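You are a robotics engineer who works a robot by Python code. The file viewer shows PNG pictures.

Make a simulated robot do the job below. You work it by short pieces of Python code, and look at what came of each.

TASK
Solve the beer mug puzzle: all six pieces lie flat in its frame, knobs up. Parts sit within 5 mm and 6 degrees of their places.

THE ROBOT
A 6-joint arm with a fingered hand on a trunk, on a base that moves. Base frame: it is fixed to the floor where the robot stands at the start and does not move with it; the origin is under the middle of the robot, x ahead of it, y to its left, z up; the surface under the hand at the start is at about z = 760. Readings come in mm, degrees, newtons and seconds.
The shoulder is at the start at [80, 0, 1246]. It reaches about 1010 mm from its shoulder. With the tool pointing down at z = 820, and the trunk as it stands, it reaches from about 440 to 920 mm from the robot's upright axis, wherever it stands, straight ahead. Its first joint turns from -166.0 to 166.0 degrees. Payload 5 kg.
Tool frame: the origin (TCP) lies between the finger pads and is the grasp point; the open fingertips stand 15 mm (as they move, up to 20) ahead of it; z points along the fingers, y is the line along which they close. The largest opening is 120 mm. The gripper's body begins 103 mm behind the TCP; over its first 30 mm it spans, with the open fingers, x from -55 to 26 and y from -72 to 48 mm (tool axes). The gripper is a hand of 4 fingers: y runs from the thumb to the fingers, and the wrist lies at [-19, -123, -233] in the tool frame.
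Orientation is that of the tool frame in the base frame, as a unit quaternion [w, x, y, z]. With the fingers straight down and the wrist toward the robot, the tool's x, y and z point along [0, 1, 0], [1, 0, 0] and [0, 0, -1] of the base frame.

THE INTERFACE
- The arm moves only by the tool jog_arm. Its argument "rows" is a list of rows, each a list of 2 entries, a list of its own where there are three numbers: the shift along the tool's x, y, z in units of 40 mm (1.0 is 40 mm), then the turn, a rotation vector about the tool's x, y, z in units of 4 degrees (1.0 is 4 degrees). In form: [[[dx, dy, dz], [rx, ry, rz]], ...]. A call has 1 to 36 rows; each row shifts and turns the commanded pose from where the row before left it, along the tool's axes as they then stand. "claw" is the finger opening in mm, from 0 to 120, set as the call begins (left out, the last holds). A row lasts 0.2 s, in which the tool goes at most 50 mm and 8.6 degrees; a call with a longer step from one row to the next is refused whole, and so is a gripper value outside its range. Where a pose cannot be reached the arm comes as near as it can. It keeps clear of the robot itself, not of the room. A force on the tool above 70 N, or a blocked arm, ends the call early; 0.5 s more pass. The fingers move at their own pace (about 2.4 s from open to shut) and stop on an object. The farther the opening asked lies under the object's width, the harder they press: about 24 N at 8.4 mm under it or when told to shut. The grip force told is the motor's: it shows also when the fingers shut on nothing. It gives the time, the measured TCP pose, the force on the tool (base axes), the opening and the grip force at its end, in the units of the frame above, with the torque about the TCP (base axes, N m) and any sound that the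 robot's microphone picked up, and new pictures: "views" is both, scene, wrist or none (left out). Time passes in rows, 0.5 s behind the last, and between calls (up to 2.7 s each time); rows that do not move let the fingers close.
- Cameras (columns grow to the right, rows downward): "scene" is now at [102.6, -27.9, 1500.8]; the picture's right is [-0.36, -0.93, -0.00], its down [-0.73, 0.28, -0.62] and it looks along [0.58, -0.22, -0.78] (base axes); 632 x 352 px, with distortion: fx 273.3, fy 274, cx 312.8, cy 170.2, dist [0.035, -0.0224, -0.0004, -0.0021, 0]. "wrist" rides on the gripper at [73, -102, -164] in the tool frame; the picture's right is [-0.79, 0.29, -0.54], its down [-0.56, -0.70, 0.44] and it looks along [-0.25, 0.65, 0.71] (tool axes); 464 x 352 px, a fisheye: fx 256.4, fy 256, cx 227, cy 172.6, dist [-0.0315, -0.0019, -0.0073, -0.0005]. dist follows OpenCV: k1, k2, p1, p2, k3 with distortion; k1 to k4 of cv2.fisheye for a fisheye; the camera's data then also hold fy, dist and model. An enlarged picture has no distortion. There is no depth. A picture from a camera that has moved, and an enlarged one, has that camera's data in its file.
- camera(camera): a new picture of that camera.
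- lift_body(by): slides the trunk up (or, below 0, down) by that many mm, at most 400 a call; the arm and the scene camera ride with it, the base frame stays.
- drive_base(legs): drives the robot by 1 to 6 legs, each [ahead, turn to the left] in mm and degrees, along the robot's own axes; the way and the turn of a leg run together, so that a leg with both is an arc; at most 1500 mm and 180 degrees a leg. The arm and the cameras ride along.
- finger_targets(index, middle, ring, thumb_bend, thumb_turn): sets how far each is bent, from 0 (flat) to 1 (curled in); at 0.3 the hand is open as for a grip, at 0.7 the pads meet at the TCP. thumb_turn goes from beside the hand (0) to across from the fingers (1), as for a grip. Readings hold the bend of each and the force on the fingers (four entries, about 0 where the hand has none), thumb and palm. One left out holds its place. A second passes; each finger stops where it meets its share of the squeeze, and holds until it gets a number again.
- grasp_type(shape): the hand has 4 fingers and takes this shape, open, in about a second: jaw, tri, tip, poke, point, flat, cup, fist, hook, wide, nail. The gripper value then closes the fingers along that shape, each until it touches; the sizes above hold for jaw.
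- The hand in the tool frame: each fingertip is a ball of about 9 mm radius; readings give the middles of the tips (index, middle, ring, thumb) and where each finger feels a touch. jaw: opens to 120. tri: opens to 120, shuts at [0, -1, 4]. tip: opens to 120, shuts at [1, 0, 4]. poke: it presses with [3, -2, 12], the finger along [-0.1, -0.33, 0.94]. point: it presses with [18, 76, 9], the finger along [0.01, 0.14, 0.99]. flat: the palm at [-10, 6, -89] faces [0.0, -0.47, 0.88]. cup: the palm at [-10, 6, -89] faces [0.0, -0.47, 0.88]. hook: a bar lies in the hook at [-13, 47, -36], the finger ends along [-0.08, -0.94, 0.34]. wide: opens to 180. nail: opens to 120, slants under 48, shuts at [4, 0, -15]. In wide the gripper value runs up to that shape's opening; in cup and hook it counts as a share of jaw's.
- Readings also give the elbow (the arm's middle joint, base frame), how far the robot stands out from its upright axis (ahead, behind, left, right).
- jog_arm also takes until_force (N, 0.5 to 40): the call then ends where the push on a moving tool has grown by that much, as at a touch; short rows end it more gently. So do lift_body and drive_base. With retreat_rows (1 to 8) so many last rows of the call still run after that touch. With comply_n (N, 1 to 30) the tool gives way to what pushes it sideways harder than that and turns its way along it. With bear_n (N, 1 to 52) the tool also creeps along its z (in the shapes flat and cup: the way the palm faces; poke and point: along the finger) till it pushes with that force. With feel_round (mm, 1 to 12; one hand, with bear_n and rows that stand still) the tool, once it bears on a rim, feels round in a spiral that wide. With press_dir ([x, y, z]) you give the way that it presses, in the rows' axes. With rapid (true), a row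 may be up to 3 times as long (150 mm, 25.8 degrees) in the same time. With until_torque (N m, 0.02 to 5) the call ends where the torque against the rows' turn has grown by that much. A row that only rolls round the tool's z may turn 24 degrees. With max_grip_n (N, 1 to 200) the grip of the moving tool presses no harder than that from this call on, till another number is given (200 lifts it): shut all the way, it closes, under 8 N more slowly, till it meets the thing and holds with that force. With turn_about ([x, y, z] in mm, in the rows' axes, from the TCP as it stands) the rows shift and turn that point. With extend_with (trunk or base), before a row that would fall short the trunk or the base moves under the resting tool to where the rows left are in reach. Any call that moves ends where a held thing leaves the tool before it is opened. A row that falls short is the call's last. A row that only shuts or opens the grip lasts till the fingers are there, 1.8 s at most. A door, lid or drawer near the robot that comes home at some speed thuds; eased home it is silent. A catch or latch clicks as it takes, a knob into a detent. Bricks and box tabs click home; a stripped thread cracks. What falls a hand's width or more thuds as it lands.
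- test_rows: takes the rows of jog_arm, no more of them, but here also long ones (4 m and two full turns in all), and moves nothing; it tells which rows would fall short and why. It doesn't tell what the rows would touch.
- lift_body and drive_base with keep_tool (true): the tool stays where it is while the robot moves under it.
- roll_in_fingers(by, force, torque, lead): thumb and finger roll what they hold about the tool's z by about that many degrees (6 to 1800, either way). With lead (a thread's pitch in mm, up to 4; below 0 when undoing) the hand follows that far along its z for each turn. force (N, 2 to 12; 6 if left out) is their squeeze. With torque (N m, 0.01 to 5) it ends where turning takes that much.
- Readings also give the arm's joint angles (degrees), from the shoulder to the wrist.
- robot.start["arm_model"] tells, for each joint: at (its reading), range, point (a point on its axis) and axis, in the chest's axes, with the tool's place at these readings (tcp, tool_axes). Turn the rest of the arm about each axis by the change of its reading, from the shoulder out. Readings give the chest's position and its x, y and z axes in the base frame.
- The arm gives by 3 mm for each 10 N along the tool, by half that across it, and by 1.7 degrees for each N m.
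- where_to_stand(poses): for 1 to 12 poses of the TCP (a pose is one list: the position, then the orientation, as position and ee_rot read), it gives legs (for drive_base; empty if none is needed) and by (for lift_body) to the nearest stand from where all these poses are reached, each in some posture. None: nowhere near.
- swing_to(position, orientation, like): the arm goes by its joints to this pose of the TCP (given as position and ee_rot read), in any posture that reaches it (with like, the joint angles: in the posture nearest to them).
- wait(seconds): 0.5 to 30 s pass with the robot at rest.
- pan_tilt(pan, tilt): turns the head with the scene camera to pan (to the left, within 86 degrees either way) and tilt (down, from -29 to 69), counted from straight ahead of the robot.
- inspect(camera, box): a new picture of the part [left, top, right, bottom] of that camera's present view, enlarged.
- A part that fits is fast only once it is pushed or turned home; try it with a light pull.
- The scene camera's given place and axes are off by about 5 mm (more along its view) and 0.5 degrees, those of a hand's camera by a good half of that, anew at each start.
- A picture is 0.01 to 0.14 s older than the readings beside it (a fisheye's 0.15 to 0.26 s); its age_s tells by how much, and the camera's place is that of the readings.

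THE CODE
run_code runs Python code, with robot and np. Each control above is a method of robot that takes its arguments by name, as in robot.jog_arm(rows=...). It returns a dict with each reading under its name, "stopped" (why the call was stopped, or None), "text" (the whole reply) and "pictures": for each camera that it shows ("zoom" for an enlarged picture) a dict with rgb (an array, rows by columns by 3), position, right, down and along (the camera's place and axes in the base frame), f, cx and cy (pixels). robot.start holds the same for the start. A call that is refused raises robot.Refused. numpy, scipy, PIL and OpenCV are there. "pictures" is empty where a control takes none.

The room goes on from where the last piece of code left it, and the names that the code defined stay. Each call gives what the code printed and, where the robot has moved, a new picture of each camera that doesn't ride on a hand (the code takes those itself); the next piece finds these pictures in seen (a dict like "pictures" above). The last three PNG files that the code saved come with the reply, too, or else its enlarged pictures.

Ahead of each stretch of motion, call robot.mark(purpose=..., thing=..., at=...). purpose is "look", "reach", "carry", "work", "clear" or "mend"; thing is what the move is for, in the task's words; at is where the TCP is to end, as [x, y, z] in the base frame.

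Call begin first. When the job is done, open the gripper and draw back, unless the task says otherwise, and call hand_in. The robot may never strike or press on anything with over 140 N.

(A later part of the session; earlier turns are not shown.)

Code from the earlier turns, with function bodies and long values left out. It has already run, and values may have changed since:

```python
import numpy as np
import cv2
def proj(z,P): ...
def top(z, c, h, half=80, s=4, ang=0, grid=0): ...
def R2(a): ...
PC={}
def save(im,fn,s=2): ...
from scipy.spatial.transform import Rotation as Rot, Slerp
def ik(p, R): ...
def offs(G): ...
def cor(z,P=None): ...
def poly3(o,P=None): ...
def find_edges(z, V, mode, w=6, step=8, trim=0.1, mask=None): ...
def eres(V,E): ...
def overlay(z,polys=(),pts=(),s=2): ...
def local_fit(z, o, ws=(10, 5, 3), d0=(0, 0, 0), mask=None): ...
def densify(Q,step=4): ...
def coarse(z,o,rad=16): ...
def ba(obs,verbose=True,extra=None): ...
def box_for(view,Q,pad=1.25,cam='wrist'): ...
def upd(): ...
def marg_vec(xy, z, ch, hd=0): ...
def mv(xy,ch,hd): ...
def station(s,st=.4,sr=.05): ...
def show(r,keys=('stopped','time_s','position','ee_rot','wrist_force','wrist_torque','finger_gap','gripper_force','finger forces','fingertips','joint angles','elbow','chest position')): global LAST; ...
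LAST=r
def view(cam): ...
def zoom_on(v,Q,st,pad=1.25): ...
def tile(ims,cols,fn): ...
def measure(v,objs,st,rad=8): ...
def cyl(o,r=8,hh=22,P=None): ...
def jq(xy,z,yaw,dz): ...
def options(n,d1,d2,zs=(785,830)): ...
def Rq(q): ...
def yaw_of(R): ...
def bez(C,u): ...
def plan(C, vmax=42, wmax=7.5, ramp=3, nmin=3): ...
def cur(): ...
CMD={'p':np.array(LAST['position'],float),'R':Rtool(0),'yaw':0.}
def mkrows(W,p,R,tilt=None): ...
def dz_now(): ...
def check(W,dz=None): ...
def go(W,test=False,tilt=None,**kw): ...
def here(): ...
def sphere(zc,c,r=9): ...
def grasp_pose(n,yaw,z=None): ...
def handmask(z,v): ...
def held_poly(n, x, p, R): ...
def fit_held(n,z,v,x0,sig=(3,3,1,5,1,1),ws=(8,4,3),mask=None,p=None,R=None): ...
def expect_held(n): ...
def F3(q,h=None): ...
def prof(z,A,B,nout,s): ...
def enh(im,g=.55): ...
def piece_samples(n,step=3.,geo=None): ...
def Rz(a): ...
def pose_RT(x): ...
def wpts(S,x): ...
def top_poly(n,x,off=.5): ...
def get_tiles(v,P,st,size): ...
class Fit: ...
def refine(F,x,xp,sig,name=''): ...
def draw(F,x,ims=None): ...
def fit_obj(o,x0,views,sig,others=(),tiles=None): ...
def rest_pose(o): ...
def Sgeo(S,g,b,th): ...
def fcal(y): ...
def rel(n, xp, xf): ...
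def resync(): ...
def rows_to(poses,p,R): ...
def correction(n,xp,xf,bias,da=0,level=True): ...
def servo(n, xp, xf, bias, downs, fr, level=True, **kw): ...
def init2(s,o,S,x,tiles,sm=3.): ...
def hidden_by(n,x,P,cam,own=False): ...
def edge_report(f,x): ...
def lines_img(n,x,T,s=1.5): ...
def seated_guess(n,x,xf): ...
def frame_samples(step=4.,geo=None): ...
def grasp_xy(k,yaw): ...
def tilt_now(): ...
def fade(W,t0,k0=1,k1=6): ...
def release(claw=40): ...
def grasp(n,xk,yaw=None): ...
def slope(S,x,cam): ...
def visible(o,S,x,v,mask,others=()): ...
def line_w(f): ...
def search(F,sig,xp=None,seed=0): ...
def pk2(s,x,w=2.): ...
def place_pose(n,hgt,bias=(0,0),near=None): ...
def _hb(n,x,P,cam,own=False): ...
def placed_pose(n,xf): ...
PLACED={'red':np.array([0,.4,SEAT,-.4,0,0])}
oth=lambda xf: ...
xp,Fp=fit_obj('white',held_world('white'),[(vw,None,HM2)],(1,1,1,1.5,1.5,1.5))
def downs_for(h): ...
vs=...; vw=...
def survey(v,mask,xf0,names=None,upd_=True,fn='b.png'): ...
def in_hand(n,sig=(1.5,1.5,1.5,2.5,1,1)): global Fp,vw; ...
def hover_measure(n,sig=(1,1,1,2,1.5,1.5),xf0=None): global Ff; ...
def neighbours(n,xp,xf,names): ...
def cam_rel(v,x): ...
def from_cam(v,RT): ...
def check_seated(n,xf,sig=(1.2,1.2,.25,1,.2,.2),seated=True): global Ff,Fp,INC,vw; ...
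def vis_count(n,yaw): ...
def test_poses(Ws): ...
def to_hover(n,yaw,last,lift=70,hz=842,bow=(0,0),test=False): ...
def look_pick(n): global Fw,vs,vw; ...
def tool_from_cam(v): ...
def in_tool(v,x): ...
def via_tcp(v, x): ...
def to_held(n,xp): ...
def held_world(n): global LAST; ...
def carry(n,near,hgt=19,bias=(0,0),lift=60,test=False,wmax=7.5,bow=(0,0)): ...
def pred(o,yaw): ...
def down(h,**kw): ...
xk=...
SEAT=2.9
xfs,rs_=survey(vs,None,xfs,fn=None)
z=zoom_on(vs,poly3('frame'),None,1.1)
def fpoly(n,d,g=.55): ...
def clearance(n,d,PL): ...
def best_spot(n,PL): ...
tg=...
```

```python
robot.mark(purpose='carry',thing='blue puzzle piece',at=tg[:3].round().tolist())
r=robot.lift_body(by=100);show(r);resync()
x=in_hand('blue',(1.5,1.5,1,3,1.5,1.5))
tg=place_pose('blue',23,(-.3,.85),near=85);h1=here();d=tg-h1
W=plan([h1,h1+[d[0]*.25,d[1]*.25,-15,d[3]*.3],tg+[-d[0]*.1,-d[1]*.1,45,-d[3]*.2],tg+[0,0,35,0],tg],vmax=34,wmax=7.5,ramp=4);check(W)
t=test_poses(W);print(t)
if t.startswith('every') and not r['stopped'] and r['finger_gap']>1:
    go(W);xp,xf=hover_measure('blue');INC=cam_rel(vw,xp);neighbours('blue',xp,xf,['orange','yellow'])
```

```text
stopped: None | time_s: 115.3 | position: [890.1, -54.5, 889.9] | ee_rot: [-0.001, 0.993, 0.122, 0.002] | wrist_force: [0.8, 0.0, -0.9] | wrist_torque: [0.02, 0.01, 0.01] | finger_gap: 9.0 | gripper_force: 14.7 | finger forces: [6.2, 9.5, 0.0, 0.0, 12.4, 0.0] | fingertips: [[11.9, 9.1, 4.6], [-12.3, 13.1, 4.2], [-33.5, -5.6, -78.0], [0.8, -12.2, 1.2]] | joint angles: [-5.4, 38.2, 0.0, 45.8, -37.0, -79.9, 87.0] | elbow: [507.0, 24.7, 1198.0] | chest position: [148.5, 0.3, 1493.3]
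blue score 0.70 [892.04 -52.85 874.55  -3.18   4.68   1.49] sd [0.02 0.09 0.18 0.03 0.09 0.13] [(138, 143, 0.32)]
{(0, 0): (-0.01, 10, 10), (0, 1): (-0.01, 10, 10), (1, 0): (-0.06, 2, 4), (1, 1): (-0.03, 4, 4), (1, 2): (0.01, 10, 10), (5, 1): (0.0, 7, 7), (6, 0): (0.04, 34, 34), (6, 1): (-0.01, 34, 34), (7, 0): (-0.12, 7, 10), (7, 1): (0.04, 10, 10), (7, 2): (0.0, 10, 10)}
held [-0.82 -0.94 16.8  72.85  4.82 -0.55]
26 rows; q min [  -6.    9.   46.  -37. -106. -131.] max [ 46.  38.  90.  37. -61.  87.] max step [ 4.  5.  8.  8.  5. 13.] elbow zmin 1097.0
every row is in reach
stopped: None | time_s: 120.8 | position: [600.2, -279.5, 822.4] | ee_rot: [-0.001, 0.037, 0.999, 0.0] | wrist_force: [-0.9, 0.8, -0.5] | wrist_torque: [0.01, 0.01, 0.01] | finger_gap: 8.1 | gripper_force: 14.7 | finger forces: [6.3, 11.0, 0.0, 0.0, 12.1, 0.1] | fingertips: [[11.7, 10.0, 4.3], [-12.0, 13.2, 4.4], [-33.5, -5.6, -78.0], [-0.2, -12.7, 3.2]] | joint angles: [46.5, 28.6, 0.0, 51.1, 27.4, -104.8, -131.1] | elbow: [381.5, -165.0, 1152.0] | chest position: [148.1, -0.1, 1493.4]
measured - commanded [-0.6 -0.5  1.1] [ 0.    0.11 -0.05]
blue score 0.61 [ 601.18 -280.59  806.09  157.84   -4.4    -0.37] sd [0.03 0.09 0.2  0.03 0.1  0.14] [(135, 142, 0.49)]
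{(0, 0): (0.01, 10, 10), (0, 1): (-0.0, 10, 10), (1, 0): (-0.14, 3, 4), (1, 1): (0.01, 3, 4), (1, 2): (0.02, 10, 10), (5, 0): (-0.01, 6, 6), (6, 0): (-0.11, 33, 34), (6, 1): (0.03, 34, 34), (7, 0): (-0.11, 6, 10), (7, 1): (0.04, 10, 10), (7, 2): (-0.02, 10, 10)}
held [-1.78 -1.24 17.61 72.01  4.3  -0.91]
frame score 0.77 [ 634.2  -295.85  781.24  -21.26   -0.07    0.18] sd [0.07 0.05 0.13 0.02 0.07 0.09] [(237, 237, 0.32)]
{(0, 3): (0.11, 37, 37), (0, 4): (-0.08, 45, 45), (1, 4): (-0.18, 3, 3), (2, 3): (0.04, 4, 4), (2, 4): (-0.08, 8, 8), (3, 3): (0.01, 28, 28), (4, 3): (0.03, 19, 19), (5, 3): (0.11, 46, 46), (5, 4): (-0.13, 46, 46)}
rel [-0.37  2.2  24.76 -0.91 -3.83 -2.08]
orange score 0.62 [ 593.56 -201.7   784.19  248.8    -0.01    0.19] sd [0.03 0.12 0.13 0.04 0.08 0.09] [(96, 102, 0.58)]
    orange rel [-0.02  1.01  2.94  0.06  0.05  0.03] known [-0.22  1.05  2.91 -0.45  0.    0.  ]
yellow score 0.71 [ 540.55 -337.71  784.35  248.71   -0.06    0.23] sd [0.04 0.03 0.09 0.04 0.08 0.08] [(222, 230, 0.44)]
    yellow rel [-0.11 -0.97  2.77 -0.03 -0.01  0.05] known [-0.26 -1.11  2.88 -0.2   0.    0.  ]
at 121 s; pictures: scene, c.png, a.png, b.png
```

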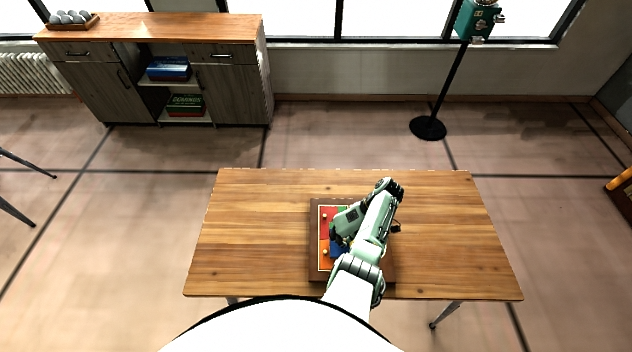

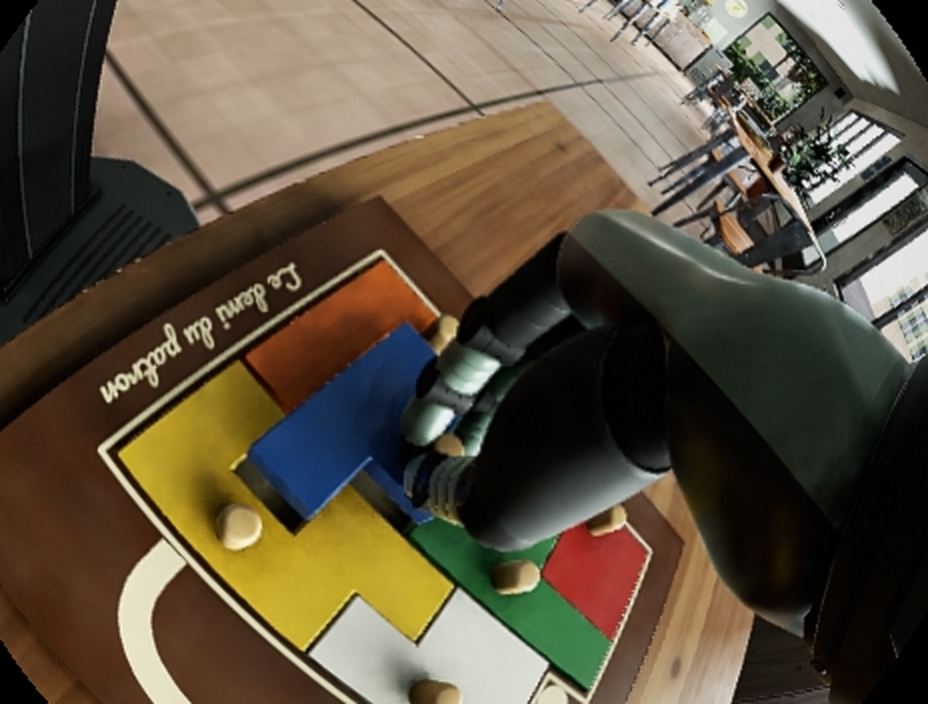

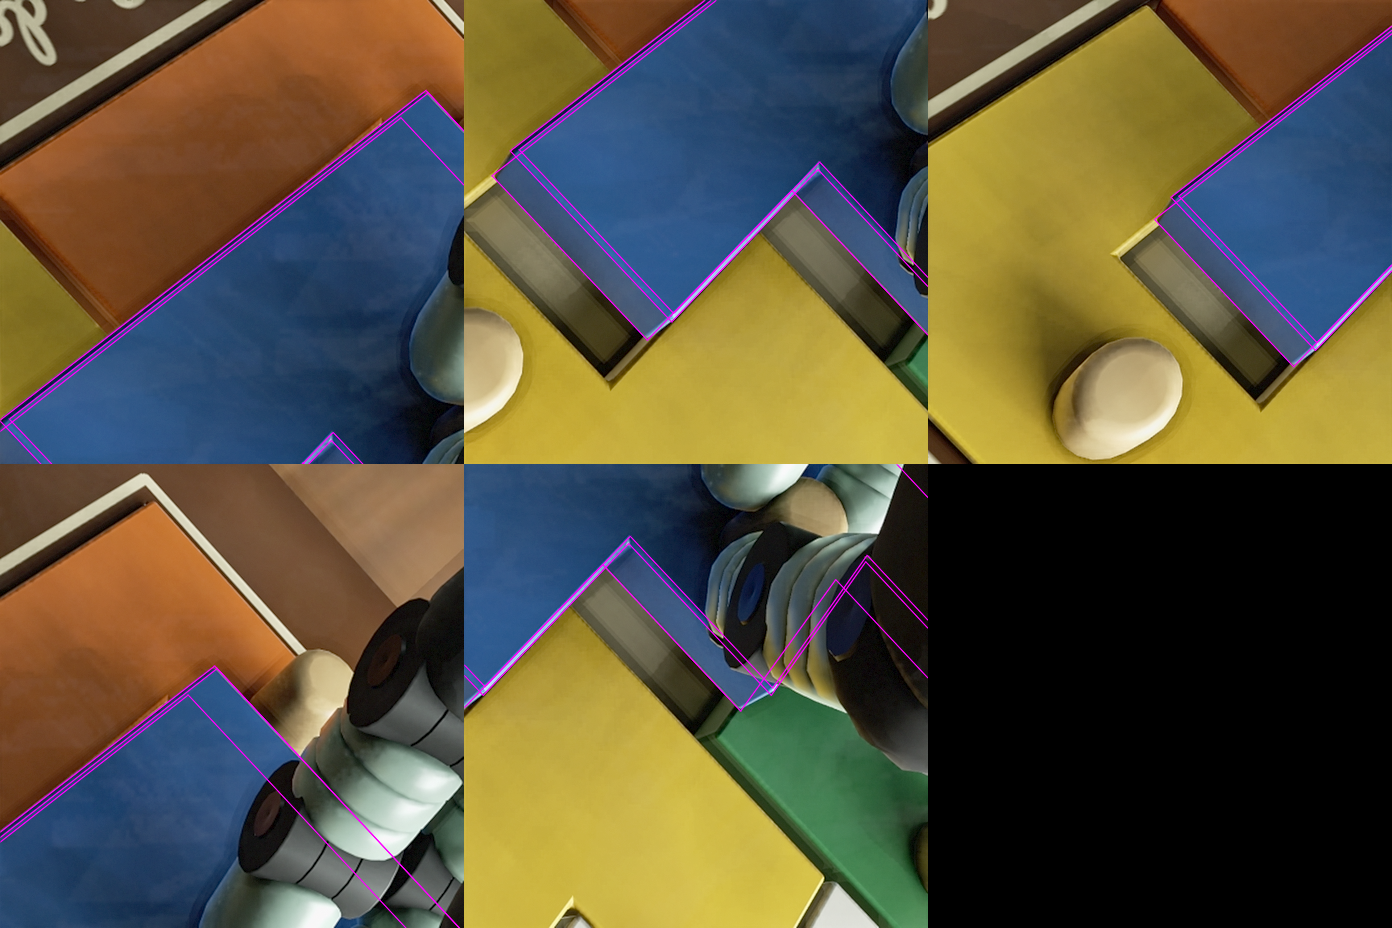

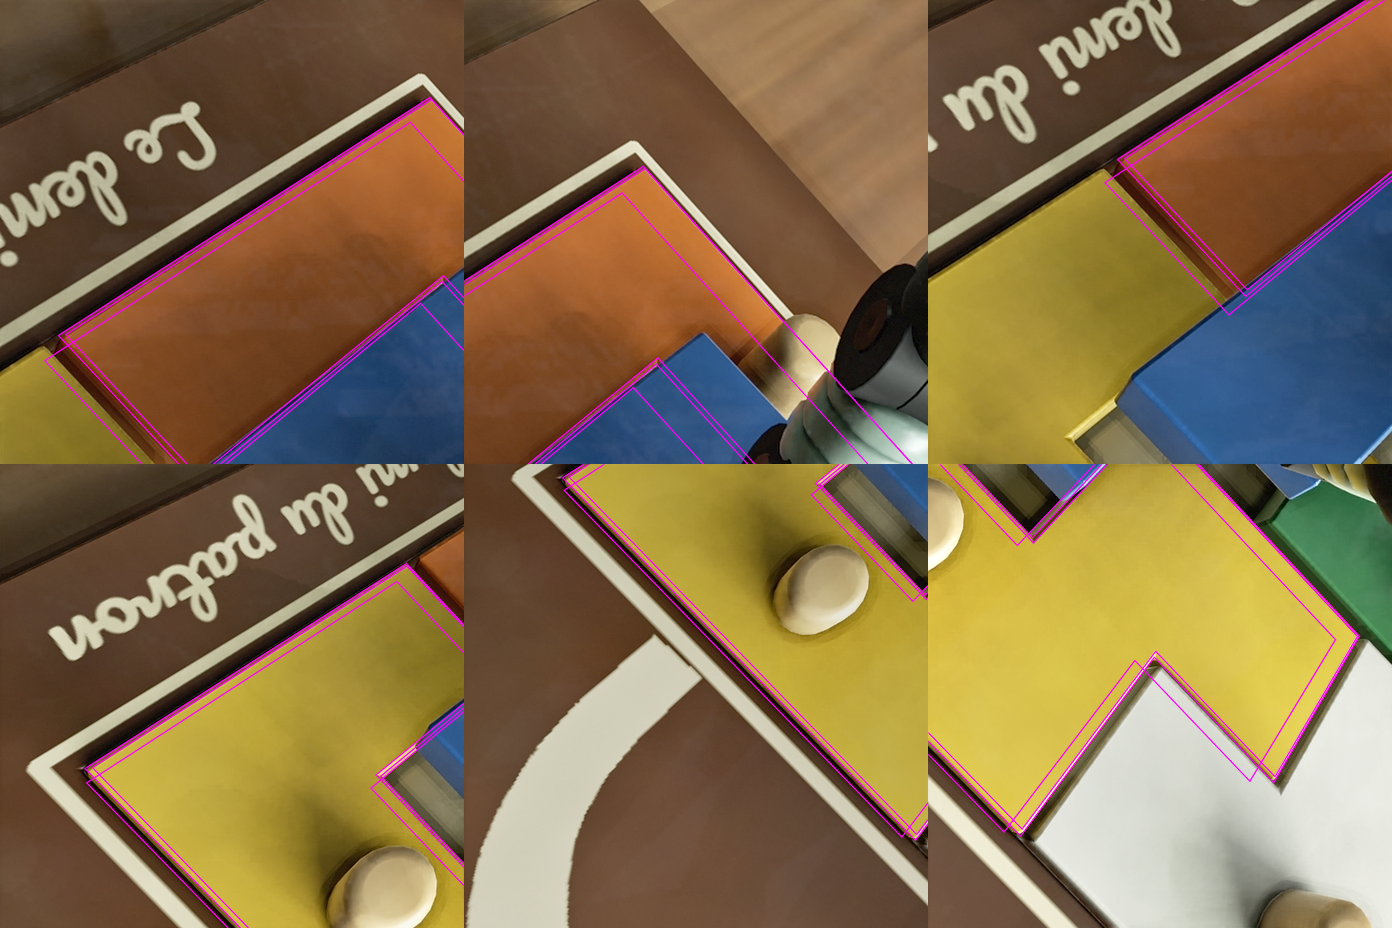

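```python
tp,dt,rv=correction('blue',xp,xf,np.array([-.1,.85]));p,R=cur();M=Rot.from_rotvec(rv).as_matrix()
ps=[(tp+dt+M@(p-tp)-[0,0,d],M@R) for d in(8,23)]
for a,b in ps: print(ik(a-np.array(LAST['chest position']),b)[0].round())
t=robot.test_rows(rows=rows_to(ps,p,R))['text'].split('\n')[0];print(t)
if t.startswith('every'):
    r=servo('blue',xp,xf,(-.1,.85),[.3,1.5,3.5,5.7,7.3,8],[.15,.45,.75,.93,1])
    xp,xf=check_seated('blue',xf,sig=(.5,.5,.5,.7,.7,.7),seated=False);neighbours('blue',xp,xf,['orange','yellow'])
```

```text
[  48.   35.   37.   28. -102. -135.]
[  48.   37.   29.   28.  -98. -138.]
every row is in reach
correction [-0.24 -1.35  0.  ] [4.33 0.58 0.9 ]
stopped: None | time_s: 122.2 | position: [598.9, -282.1, 815.2] | ee_rot: [-0.01, 0.029, 0.999, 0.036] | wrist_force: [-1.0, -0.4, -0.9] | wrist_torque: [-0.01, -0.02, 0.01] | finger_gap: 8.5 | gripper_force: 15.0 | finger forces: [7.0, 12.0, 0.1, 0.1, 12.4, 0.0] | fingertips: [[11.7, 10.0, 4.3], [-12.0, 13.2, 4.4], [-33.5, -5.6, -78.0], [-0.2, -12.7, 3.2]] | joint angles: [47.4, 34.2, 0.0, 38.2, 28.2, -102.6, -134.9] | elbow: [402.7, -192.4, 1178.1] | chest position: [148.0, 0.0, 1493.4]
moved [-1.3 -2.6 -7.2] asked [-0.1 -2.6 -8. ] turned [4.16 0.88 0.91]
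frame score 0.77 [ 634.68 -295.6   781.56  -21.38   -0.17   -0.1 ] sd [0.08 0.08 0.14 0.03 0.07 0.09] [(230, 230, 0.32)]
blue score 0.61 [ 600.56 -282.26  799.38  159.31   -0.1     0.03] sd [0.03 0.11 0.2  0.04 0.1  0.14] [(142, 142, 0.49)]
{(0, 0): (0.04, 10, 10), (0, 1): (-0.04, 10, 10), (1, 0): (-0.16, 4, 4), (1, 1): (-0.04, 4, 4), (1, 2): (-0.01, 10, 10), (5, 0): (-0.02, 6, 6), (6, 0): (0.08, 34, 34), (6, 1): (-0.02, 34, 34), (7, 0): (-0.06, 10, 10), (7, 1): (0.01, 10, 10), (7, 2): (0.02, 10, 10)}
rel [-0.59 -0.05 17.91  0.7   0.02  0.15] if it had not shifted in the hand [-0.62  0.48 17.26  0.11 -0.33  0.23]
orange score 0.67 [ 594.53 -200.71  784.15  248.71   -0.16   -0.1 ] sd [0.03 0.14 0.13 0.04 0.07 0.09] [(57, 67, 0.3)]
    orange rel [ 0.03  1.72  2.93  0.09  0.   -0.  ] known [-0.22  1.05  2.91 -0.45  0.    0.  ]
yellow score 0.71 [ 540.93 -337.25  784.26  248.64   -0.12   -0.08] sd [0.04 0.03 0.08 0.03 0.08 0.06] [(173, 184, 0.34)]
    yellow rel [-0.1  -0.96  2.74  0.03  0.04  0.04] known [-0.26 -1.11  2.88 -0.2   0.    0.  ]
at 122 s; pictures: scene, a.png, b.png
```

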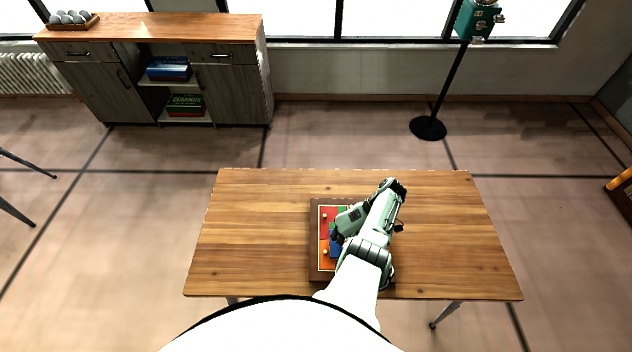

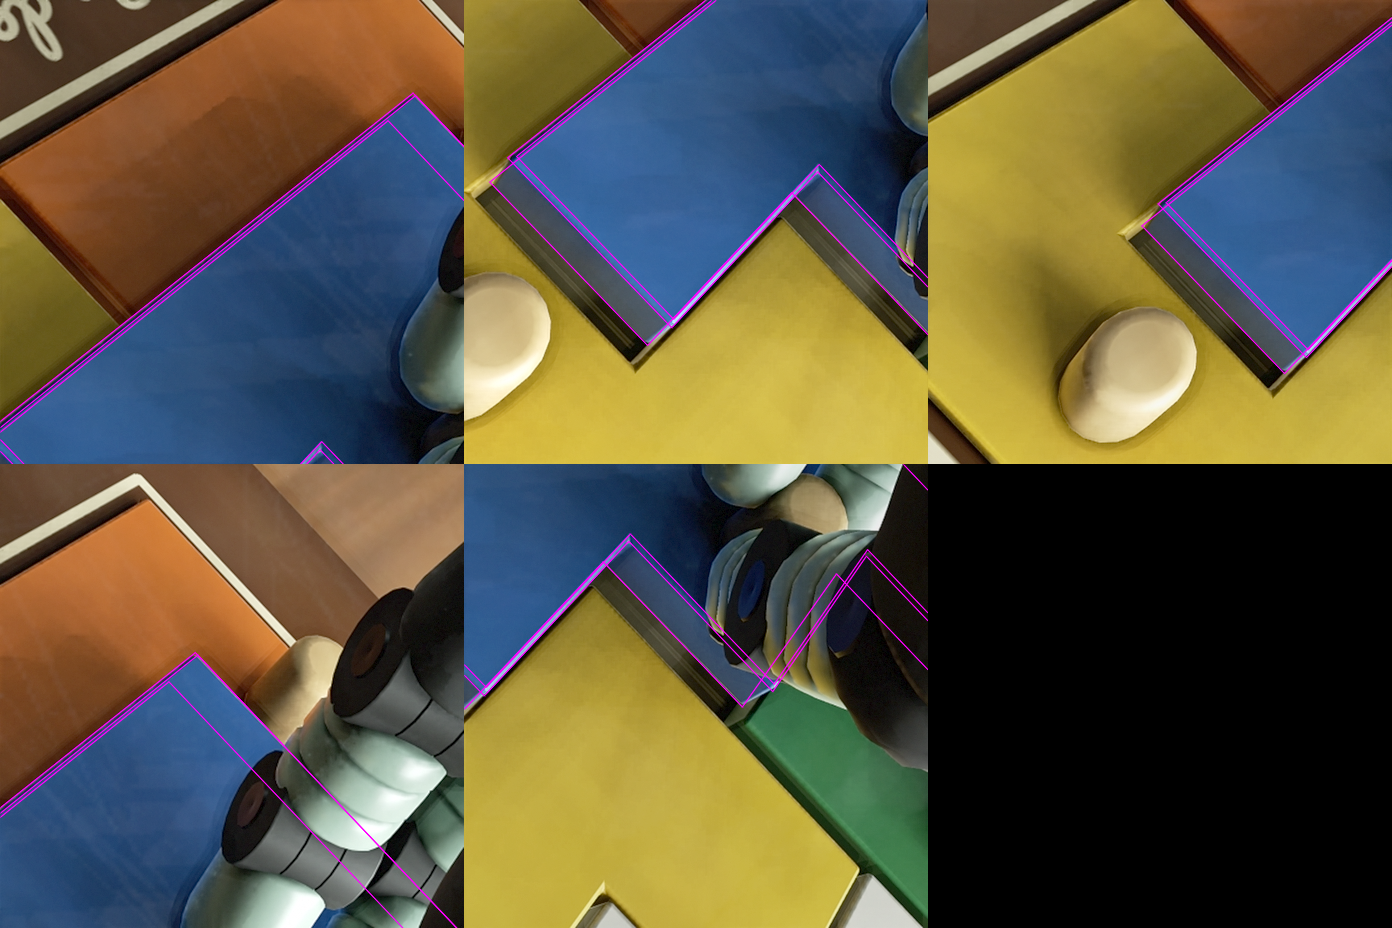

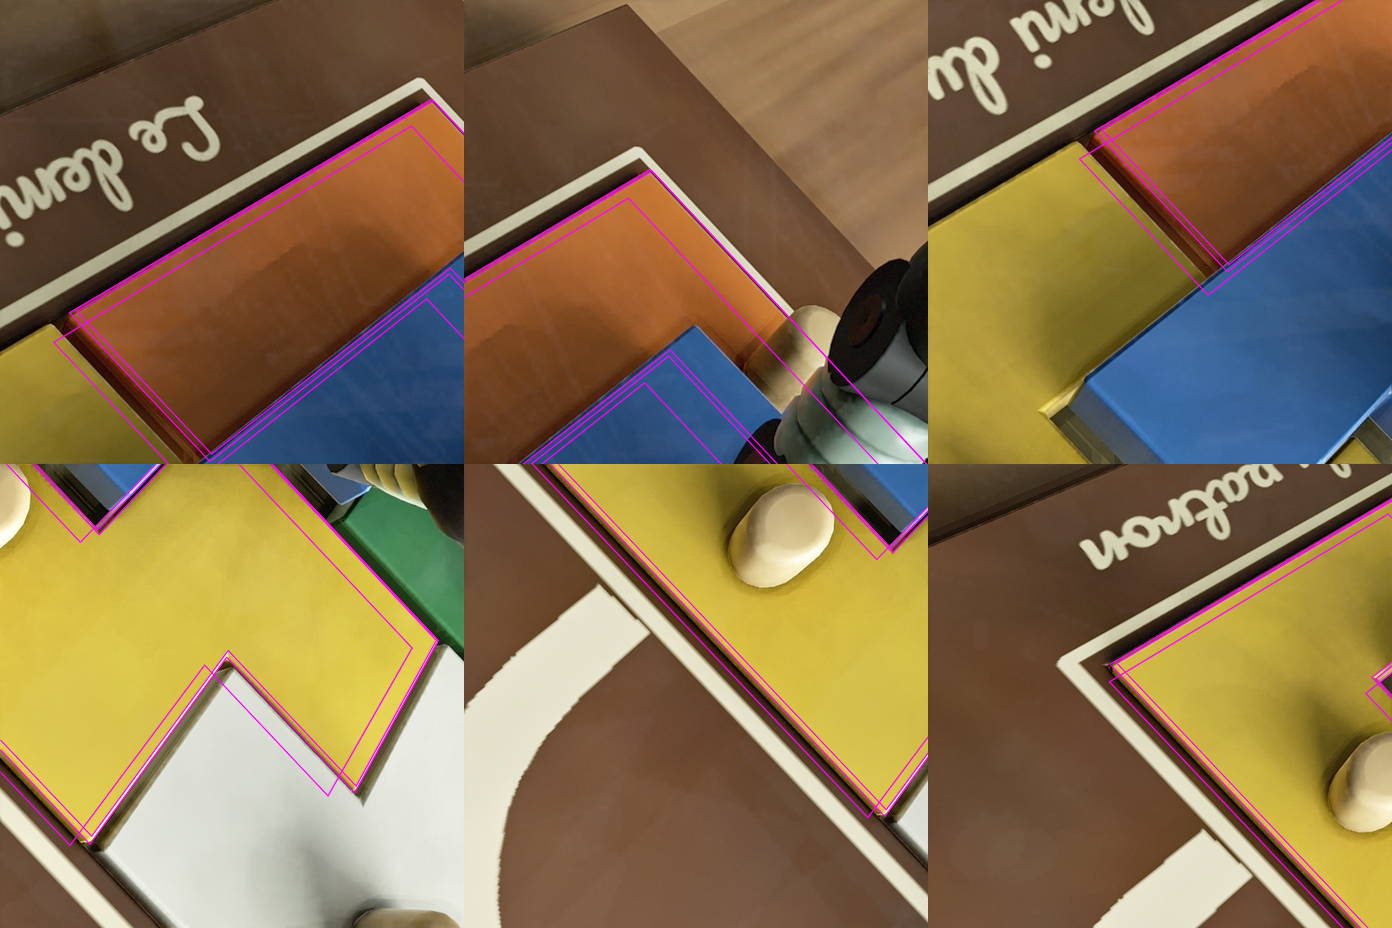

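```python
Q=top_poly('blue',xp);uv=proj(cor(vw),Q);print(uv.round())
T=[]
for c in [(205,165),(128,230),(152,258),(185,232)]:
    z=robot.inspect(camera='wrist',box=[c[0]-22,c[1]-22,c[0]+22,c[1]+22])['pictures']['zoom'];z['cam']='wrist';T.append(z)
raw=[cv2.resize(enh(z['rgb'],.5),None,fx=1,fy=1) for z in T]
ov=[]
for z in T:
    im=np.ascontiguousarray(enh(z['rgb'],.5))
    for o,h_,col in[(1.3,0,(255,0,255)),(.55,-.75,(255,255,0)),(.55,-11.25,(0,255,255))]:
        Qq=PC['blue']['G']*36+PC['blue']['O']*o;P,_=densify(wpts(np.c_[Qq,np.full(len(Qq),h_)],xp),2)
        for q in proj(cor(z),P):
            if np.abs(q).max()<1000: cv2.circle(im,tuple(int(a) for a in np.round(q*8)),7,col,-1,cv2.LINE_AA,3)
    ov.append(cv2.resize(im,None,fx=1.5,fy=1.5,interpolation=cv2.INTER_CUBIC))
tile(ov,2,'a.png')
```

```text
[[158. 259.]
 [186. 229.]
 [217. 260.]
 [236. 233.]
 [262. 259.]
 [275. 235.]
 [203. 160.]
 [125. 224.]]
at 122 s; pictures: a.png
```

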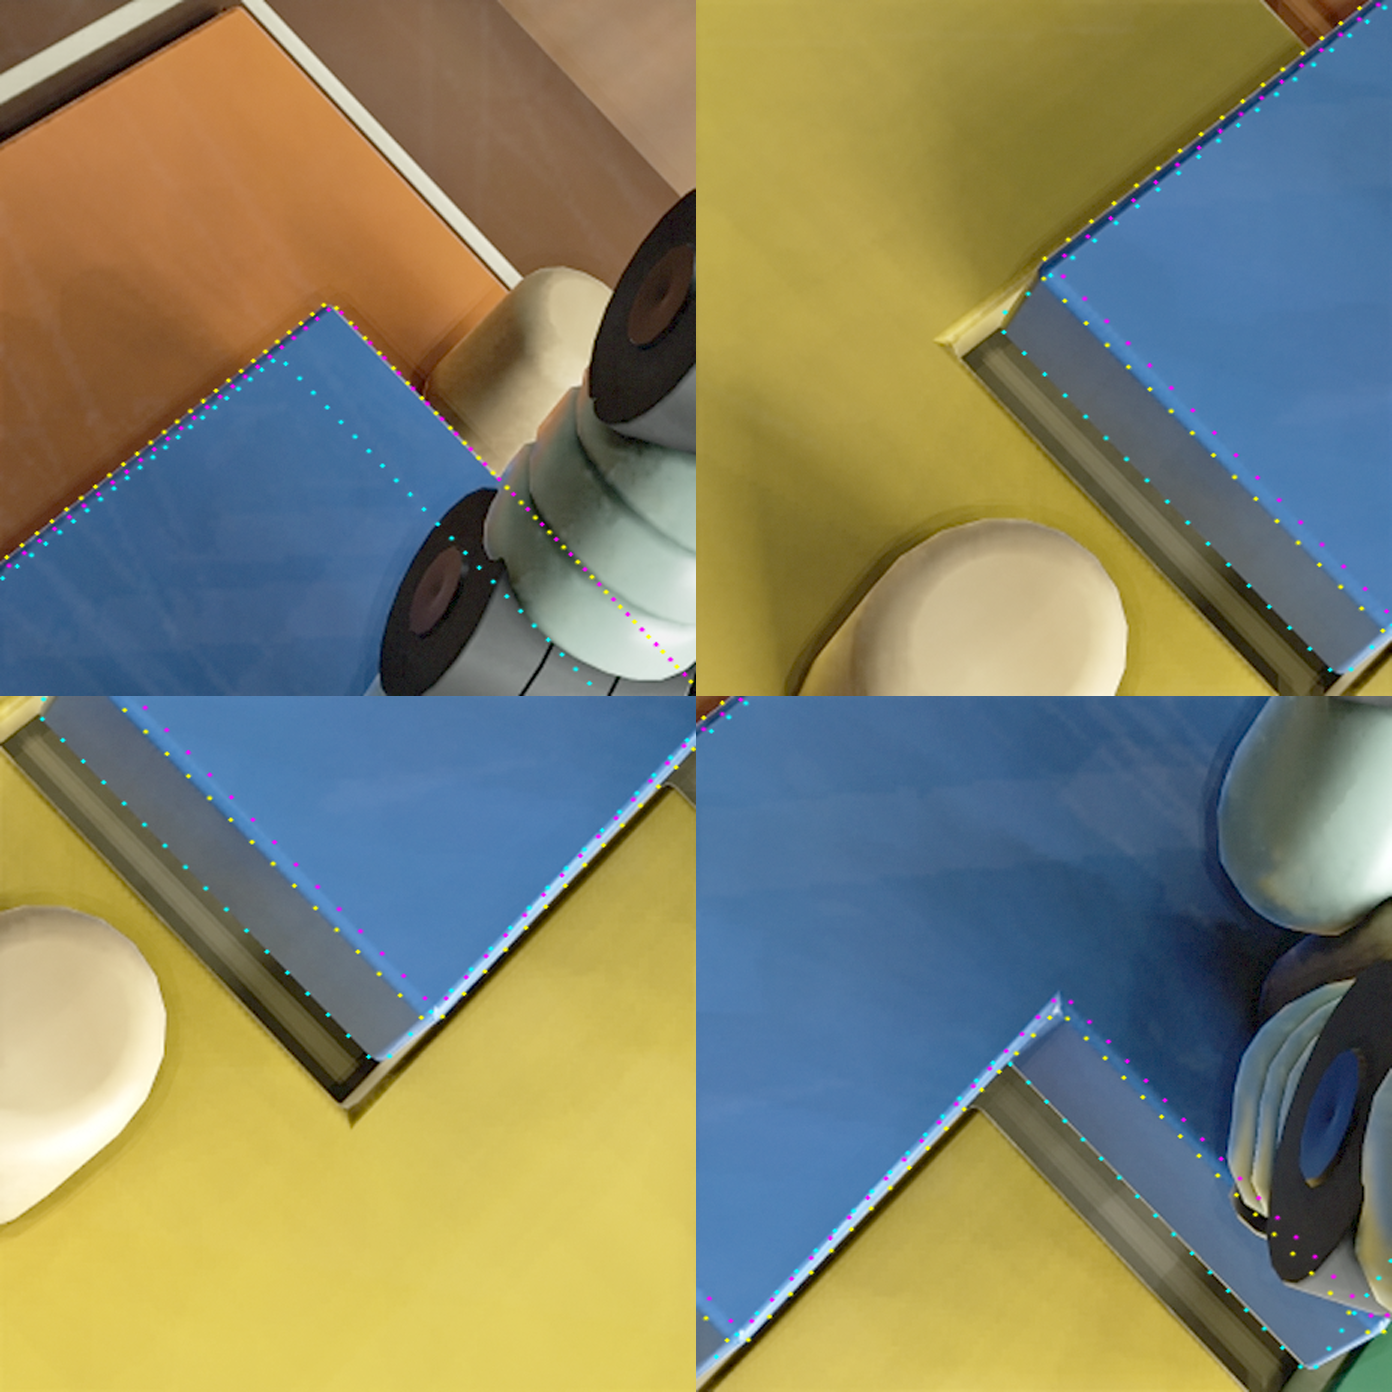

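```python
PLACED['orange']=np.array([-.05,1.05,SEAT,0,0,0]);PLACED['yellow']=np.array([-.1,-1.,SEAT,0,0,0]);PLACED['green']=np.array([1.,1.05,SEAT,.2,0,0]);PLACED['red']=np.array([.65,.55,SEAT,-.15,0,0])
print(best_spot('blue',PLACED),clearance('blue',rel('blue',xp,xf),PLACED))
r=servo('blue',xp,xf,(-.05,.8),[.3,.9,1.4],[.35,.8,1],level=False)
xp,xf=check_seated('blue',xf,sig=(.3,.3,.3,.4,.3,.3),seated=False);print('clearance',clearance('blue',rel('blue',xp,xf),PLACED))
```

```text
(array([-0.07,  0.89, -0.05]), np.float64(0.95)) -0.087158203125
correction [ 0.81  0.59 -0.  ] [ 0.   0.  -0.7]
stopped: None | time_s: 123.3 | position: [601.3, -281.0, 814.1] | ee_rot: [-0.009, 0.034, 0.999, 0.035] | wrist_force: [-1.1, 0.1, 0.2] | wrist_torque: [0.01, -0.04, 0.0] | finger_gap: 8.5 | gripper_force: 14.5 | finger forces: [7.0, 11.9, 0.0, 0.0, 12.3, 0.0] | fingertips: [[11.7, 10.0, 4.3], [-12.0, 13.2, 4.4], [-33.5, -5.6, -78.0], [-0.2, -12.7, 3.2]] | joint angles: [47.4, 34.1, 0.0, 38.1, 28.4, -102.1, -134.6] | elbow: [404.9, -190.0, 1179.0] | chest position: [148.1, -0.1, 1493.4]
moved [ 2.4  1.1 -1.1] asked [ 0.8  0.6 -1.4] turned [-0.12 -0.09 -0.58]
frame score 0.76 [ 635.51 -295.46  783.99  -21.37   -0.11   -0.1 ] sd [0.08 0.07 0.13 0.03 0.06 0.09] [(231, 231, 0.35)]
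blue score 0.63 [ 602.53 -281.35  798.78  158.73   -0.2     0.05] sd [0.03 0.09 0.16 0.04 0.09 0.13] [(142, 142, 0.54)]
{(0, 0): (0.02, 10, 10), (0, 1): (-0.02, 10, 10), (1, 0): (-0.14, 4, 4), (1, 1): (-0.06, 4, 4), (1, 2): (-0.02, 10, 10), (5, 0): (-0.02, 6, 6), (6, 0): (0.1, 34, 34), (6, 1): (-0.02, 34, 34), (7, 0): (-0.11, 10, 10), (7, 1): (0.03, 10, 10), (7, 2): (0.01, 10, 10)}
rel [ 0.18  1.1  14.87  0.11 -0.13  0.11] if it had not shifted in the hand [ 0.2   1.12 14.84  0.15 -0.09  0.14]
clearance 0.5976734348213848
at 123 s; pictures: scene, a.png
```

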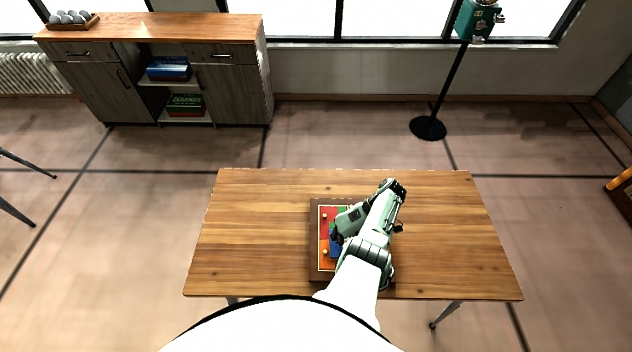

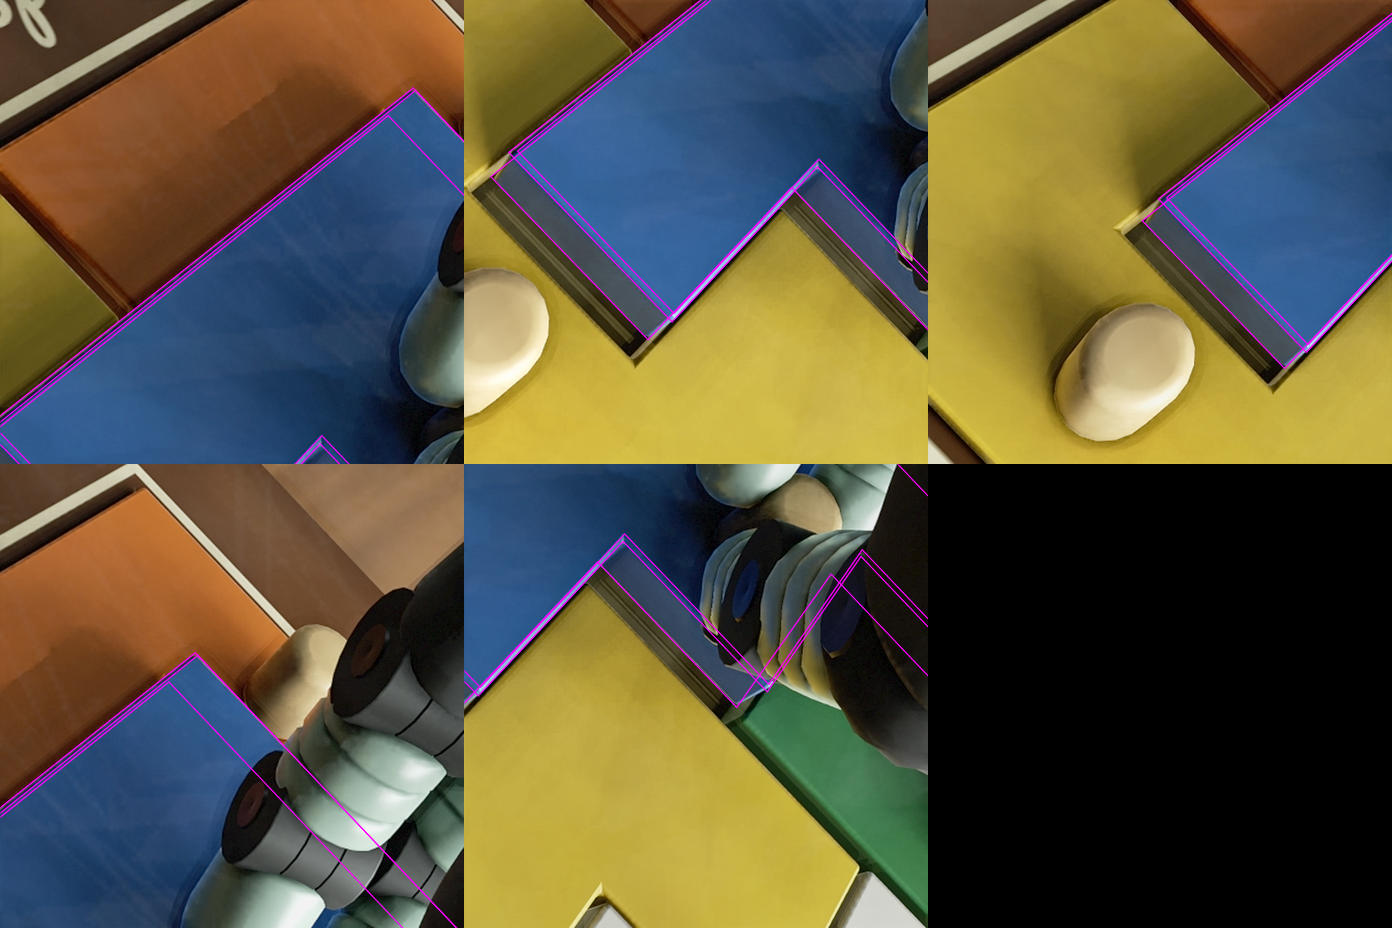

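```python
r=down(14.9)
xp,xf=check_seated('blue',xf,sig=(1,1,1.5,1,1,1),seated=False);save(vw['rgb'],'c.png')
```

```text
stopped: stopped in row 9: the force on the tool changed by as much as was asked; the commanded pose now lies on the row's line, as far along as the tool got | time_s: 126.0 | position: [600.8, -282.3, 801.8] | ee_rot: [-0.009, 0.034, 0.999, 0.035] | wrist_force: [0.0, 0.5, 0.3] | wrist_torque: [-0.06, 0.04, -0.04] | finger_gap: 7.2 | gripper_force: 14.8 | finger forces: [8.9, 15.9, 0.0, 0.0, 13.2, 0.0] | fingertips: [[11.2, 7.9, 4.2], [-10.8, 13.0, 3.9], [-33.5, -5.6, -78.0], [-0.2, -12.7, 3.2]] | joint angles: [47.4, 36.3, 0.0, 31.8, 28.0, -98.5, -136.5] | elbow: [412.3, -201.7, 1187.2] | chest position: [147.3, 0.4, 1493.3]
9 rows; moved [ -0.5  -1.3 -12.3]
frame score 0.75 [ 634.66 -295.47  781.17  -21.47   -0.06   -0.06] sd [0.08 0.08 0.13 0.03 0.06 0.09] [(226, 226, 0.33)]
blue score 0.65 [ 601.07 -284.59  784.85  158.85    1.53    0.61] sd [0.04 0.12 0.32 0.04 0.15 0.38] [(112, 122, 0.72)]
{(0, 0): (0.08, 9, 10), (0, 1): (-0.03, 10, 10), (1, 0): (0.17, 3, 4), (1, 1): (-0.28, 3, 4), (5, 0): (-0.01, 6, 6), (6, 0): (-0.02, 34, 34), (6, 1): (-0.01, 34, 34), (7, 0): (-0.11, 3, 10), (7, 1): (0.01, 10, 10)}
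rel [ 0.76 -2.17  3.73  0.32  1.24  1.2 ] if it had not shifted in the hand [ 1.06  0.69  3.13  0.08 -0.13  0.05]
at 126 s; pictures: scene, a.png, c.png
```

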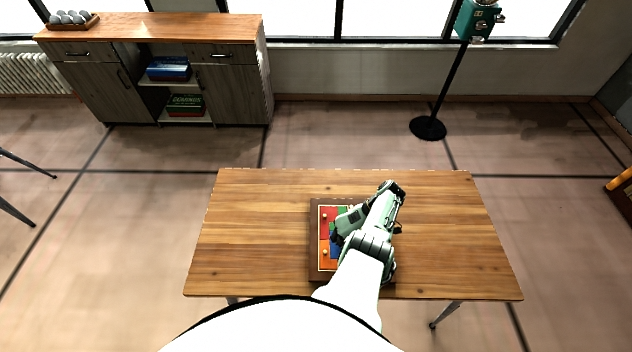

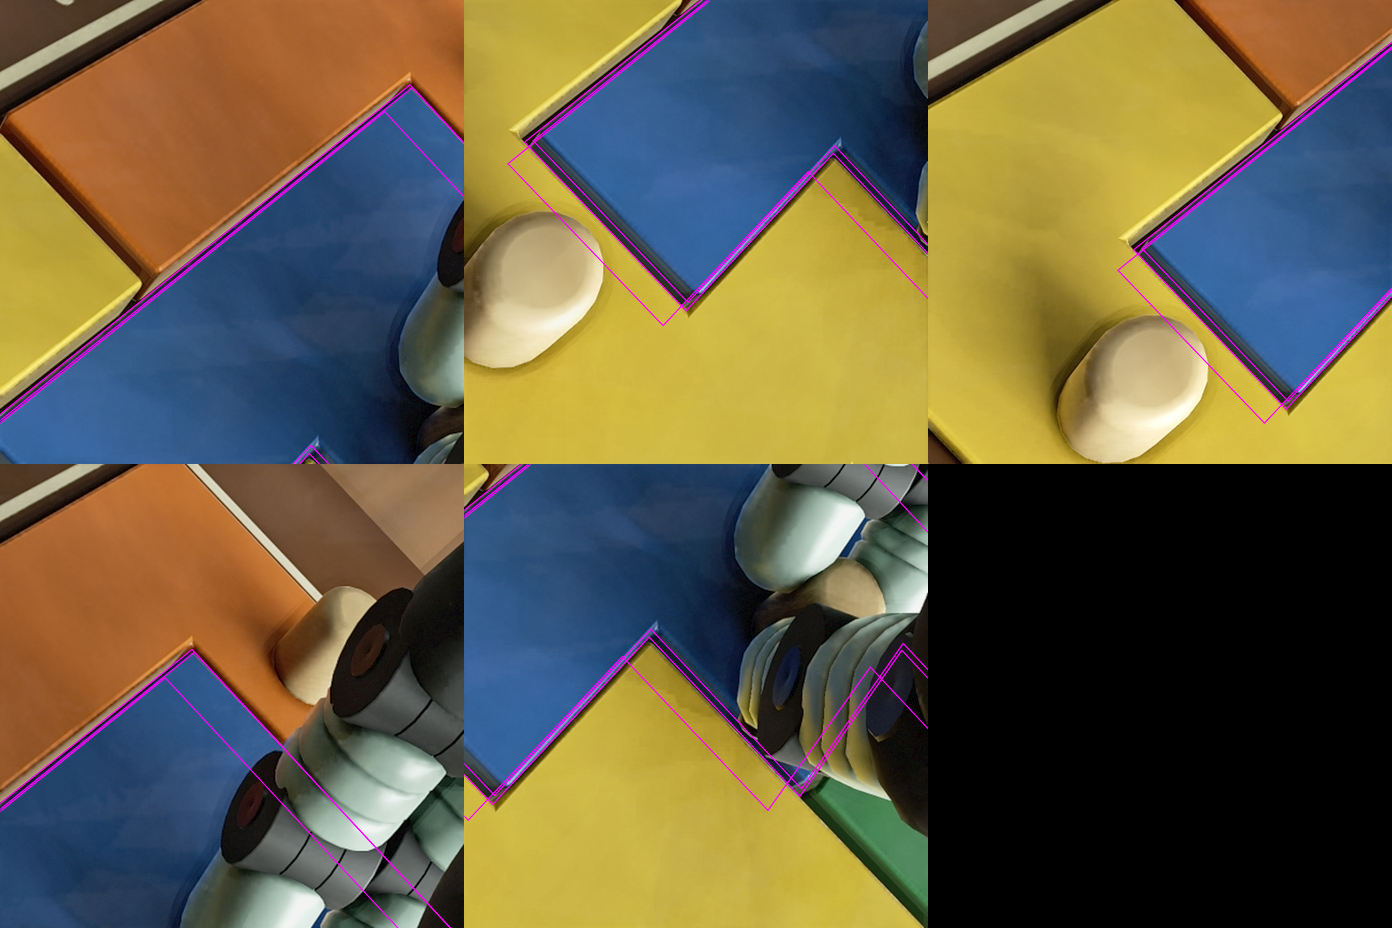

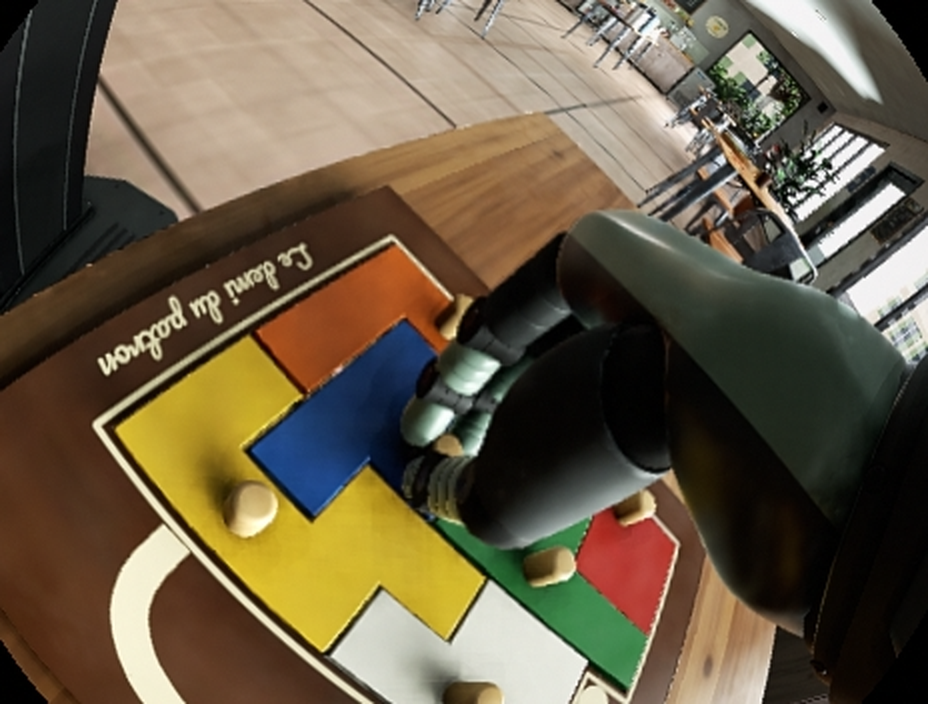

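```python
PLACED['blue']=np.array([.6,.5,SEAT,0,0,0])
resync();h0_=here();tg=np.array([560,-520,920,40.])
W=plan([h0_,h0_+[0,0,45,0],h0_+[0,-10,75,-20],tg+[10,60,-10,5],tg],vmax=40,wmax=7.5);print(W.round().astype(int).tolist());check(W)
rows,_,_=mkrows(W,CMD['p'],CMD['R'],fade(W,tilt_now()));t=robot.test_rows(rows=rows)['text'].split('\n')[0];print(t)
if t.startswith('every'):
    robot.mark(purpose='clear',thing='blue puzzle piece',at=tg[:3].tolist());release(36)
    go(W,tilt=fade(W,tilt_now()),claw=80)
    vs=view('scene');vw=view('wrist')
    xfs,rs_=survey(vs,None,xfs,fn=None)
    z=zoom_on(vs,poly3('frame'),None,1.15);save(top(cor(z),xfs,xfs[2]+SEAT,145,3.4,xfs[3]),'b.png',1)
    z=zoom_on(vw,poly3('frame'),None,1.1)
    if z is not None: save(z['rgb'],'a.png',2)
    save(vw['rgb'],'c.png')
```

```text
[[601, -282, 804, 86], [601, -284, 823, 84], [598, -299, 848, 78], [594, -324, 865, 71], [589, -355, 880, 63], [583, -391, 891, 57], [576, -428, 901, 51], [570, -464, 909, 46], [564, -499, 916, 42], [560, -518, 920, 40], [560, -520, 920, 40]]
11 rows; q min [  47.   28.   25.   27. -107. -134.] max [  68.   51.   59.   35.  -90. -109.] max step [ 3.  6. 10.  2.  4.  7.] elbow zmin 1151.0
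every row is in reach
stopped: None | time_s: 127.5 | finger_gap: 34.5 | wrist_force: [0.1, 0.0, -0.1] | position: [599.8, -281.6, 801.5]
stopped: None | time_s: 130.0 | position: [559.6, -519.4, 919.7] | ee_rot: [0.001, 0.424, 0.906, 0.001] | wrist_force: [0.5, 0.2, -0.6] | wrist_torque: [0.05, 0.01, -0.01] | finger_gap: 83.2 | gripper_force: 0.1 | finger forces: [0.1, 0.0, 0.0, 0.0, 0.1, 0.0] | fingertips: [[10.9, 48.8, 5.0], [-11.0, 49.0, 4.6], [-33.1, -7.7, -65.9], [-0.4, -49.6, 4.0]] | joint angles: [67.9, 50.9, 0.0, 26.1, 35.2, -89.9, -111.8] | elbow: [355.1, -314.5, 1267.5] | chest position: [147.1, 0.2, 1493.3]
measured - commanded [-0.4  0.6 -0.3] [ 0.06 -0.15 -0.16]
frame score 0.83 [ 634.58 -290.6   780.95  -21.32    0.03   -0.22] sd [0.17 0.12 0.43 0.04 0.07 0.06] [(398, 398, 0.16)]
red score 0.79 [ 728.82 -249.56  784.21  -21.35    0.06   -0.19] sd [0.11 0.08 0.1  0.08 0.06 0.06] [(86, 86, 0.6)]
    scene red rel [ 0.89  0.49  2.88 -0.03  0.02  0.03]
white score 0.88 [ 642.53 -371.22  783.82  158.98    0.05   -0.18] sd [0.1  0.08 0.1  0.11 0.05 0.06] [(108, 108, 0.2)]
    scene white rel [ 0.73 -0.2   2.88  0.3   0.    0.04]
yellow score 0.83 [ 540.91 -332.72  783.46  248.55    0.05   -0.2 ] sd [0.09 0.07 0.1  0.08 0.05 0.05] [(167, 167, 0.43)]
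    scene yellow rel [ 0.06 -1.28  2.89 -0.13  0.01  0.02]
orange score 0.86 [ 594.21 -196.51  783.73  248.9     0.05   -0.18] sd [0.09 0.07 0.1  0.09 0.05 0.06] [(98, 98, 0.24)]
    scene orange rel [0.2  0.98 2.88 0.22 0.   0.04]
green score 0.78 [ 669.97 -303.01  783.97  158.7     0.04   -0.17] sd [0.12 0.08 0.1  0.09 0.05 0.07] [(127, 128, 0.45)]
    scene green rel [ 1.5   1.31  2.89  0.02 -0.01  0.04]
blue score 0.77 [ 601.18 -276.36  783.75  159.57    0.02   -0.23] sd [0.09 0.08 0.1  0.1  0.05 0.05] [(119, 126, 0.55)]
    scene blue rel [-0.28  1.13  2.92  0.89 -0.01 -0.02]
at 130 s; pictures: scene, b.png, a.png, c.png
```

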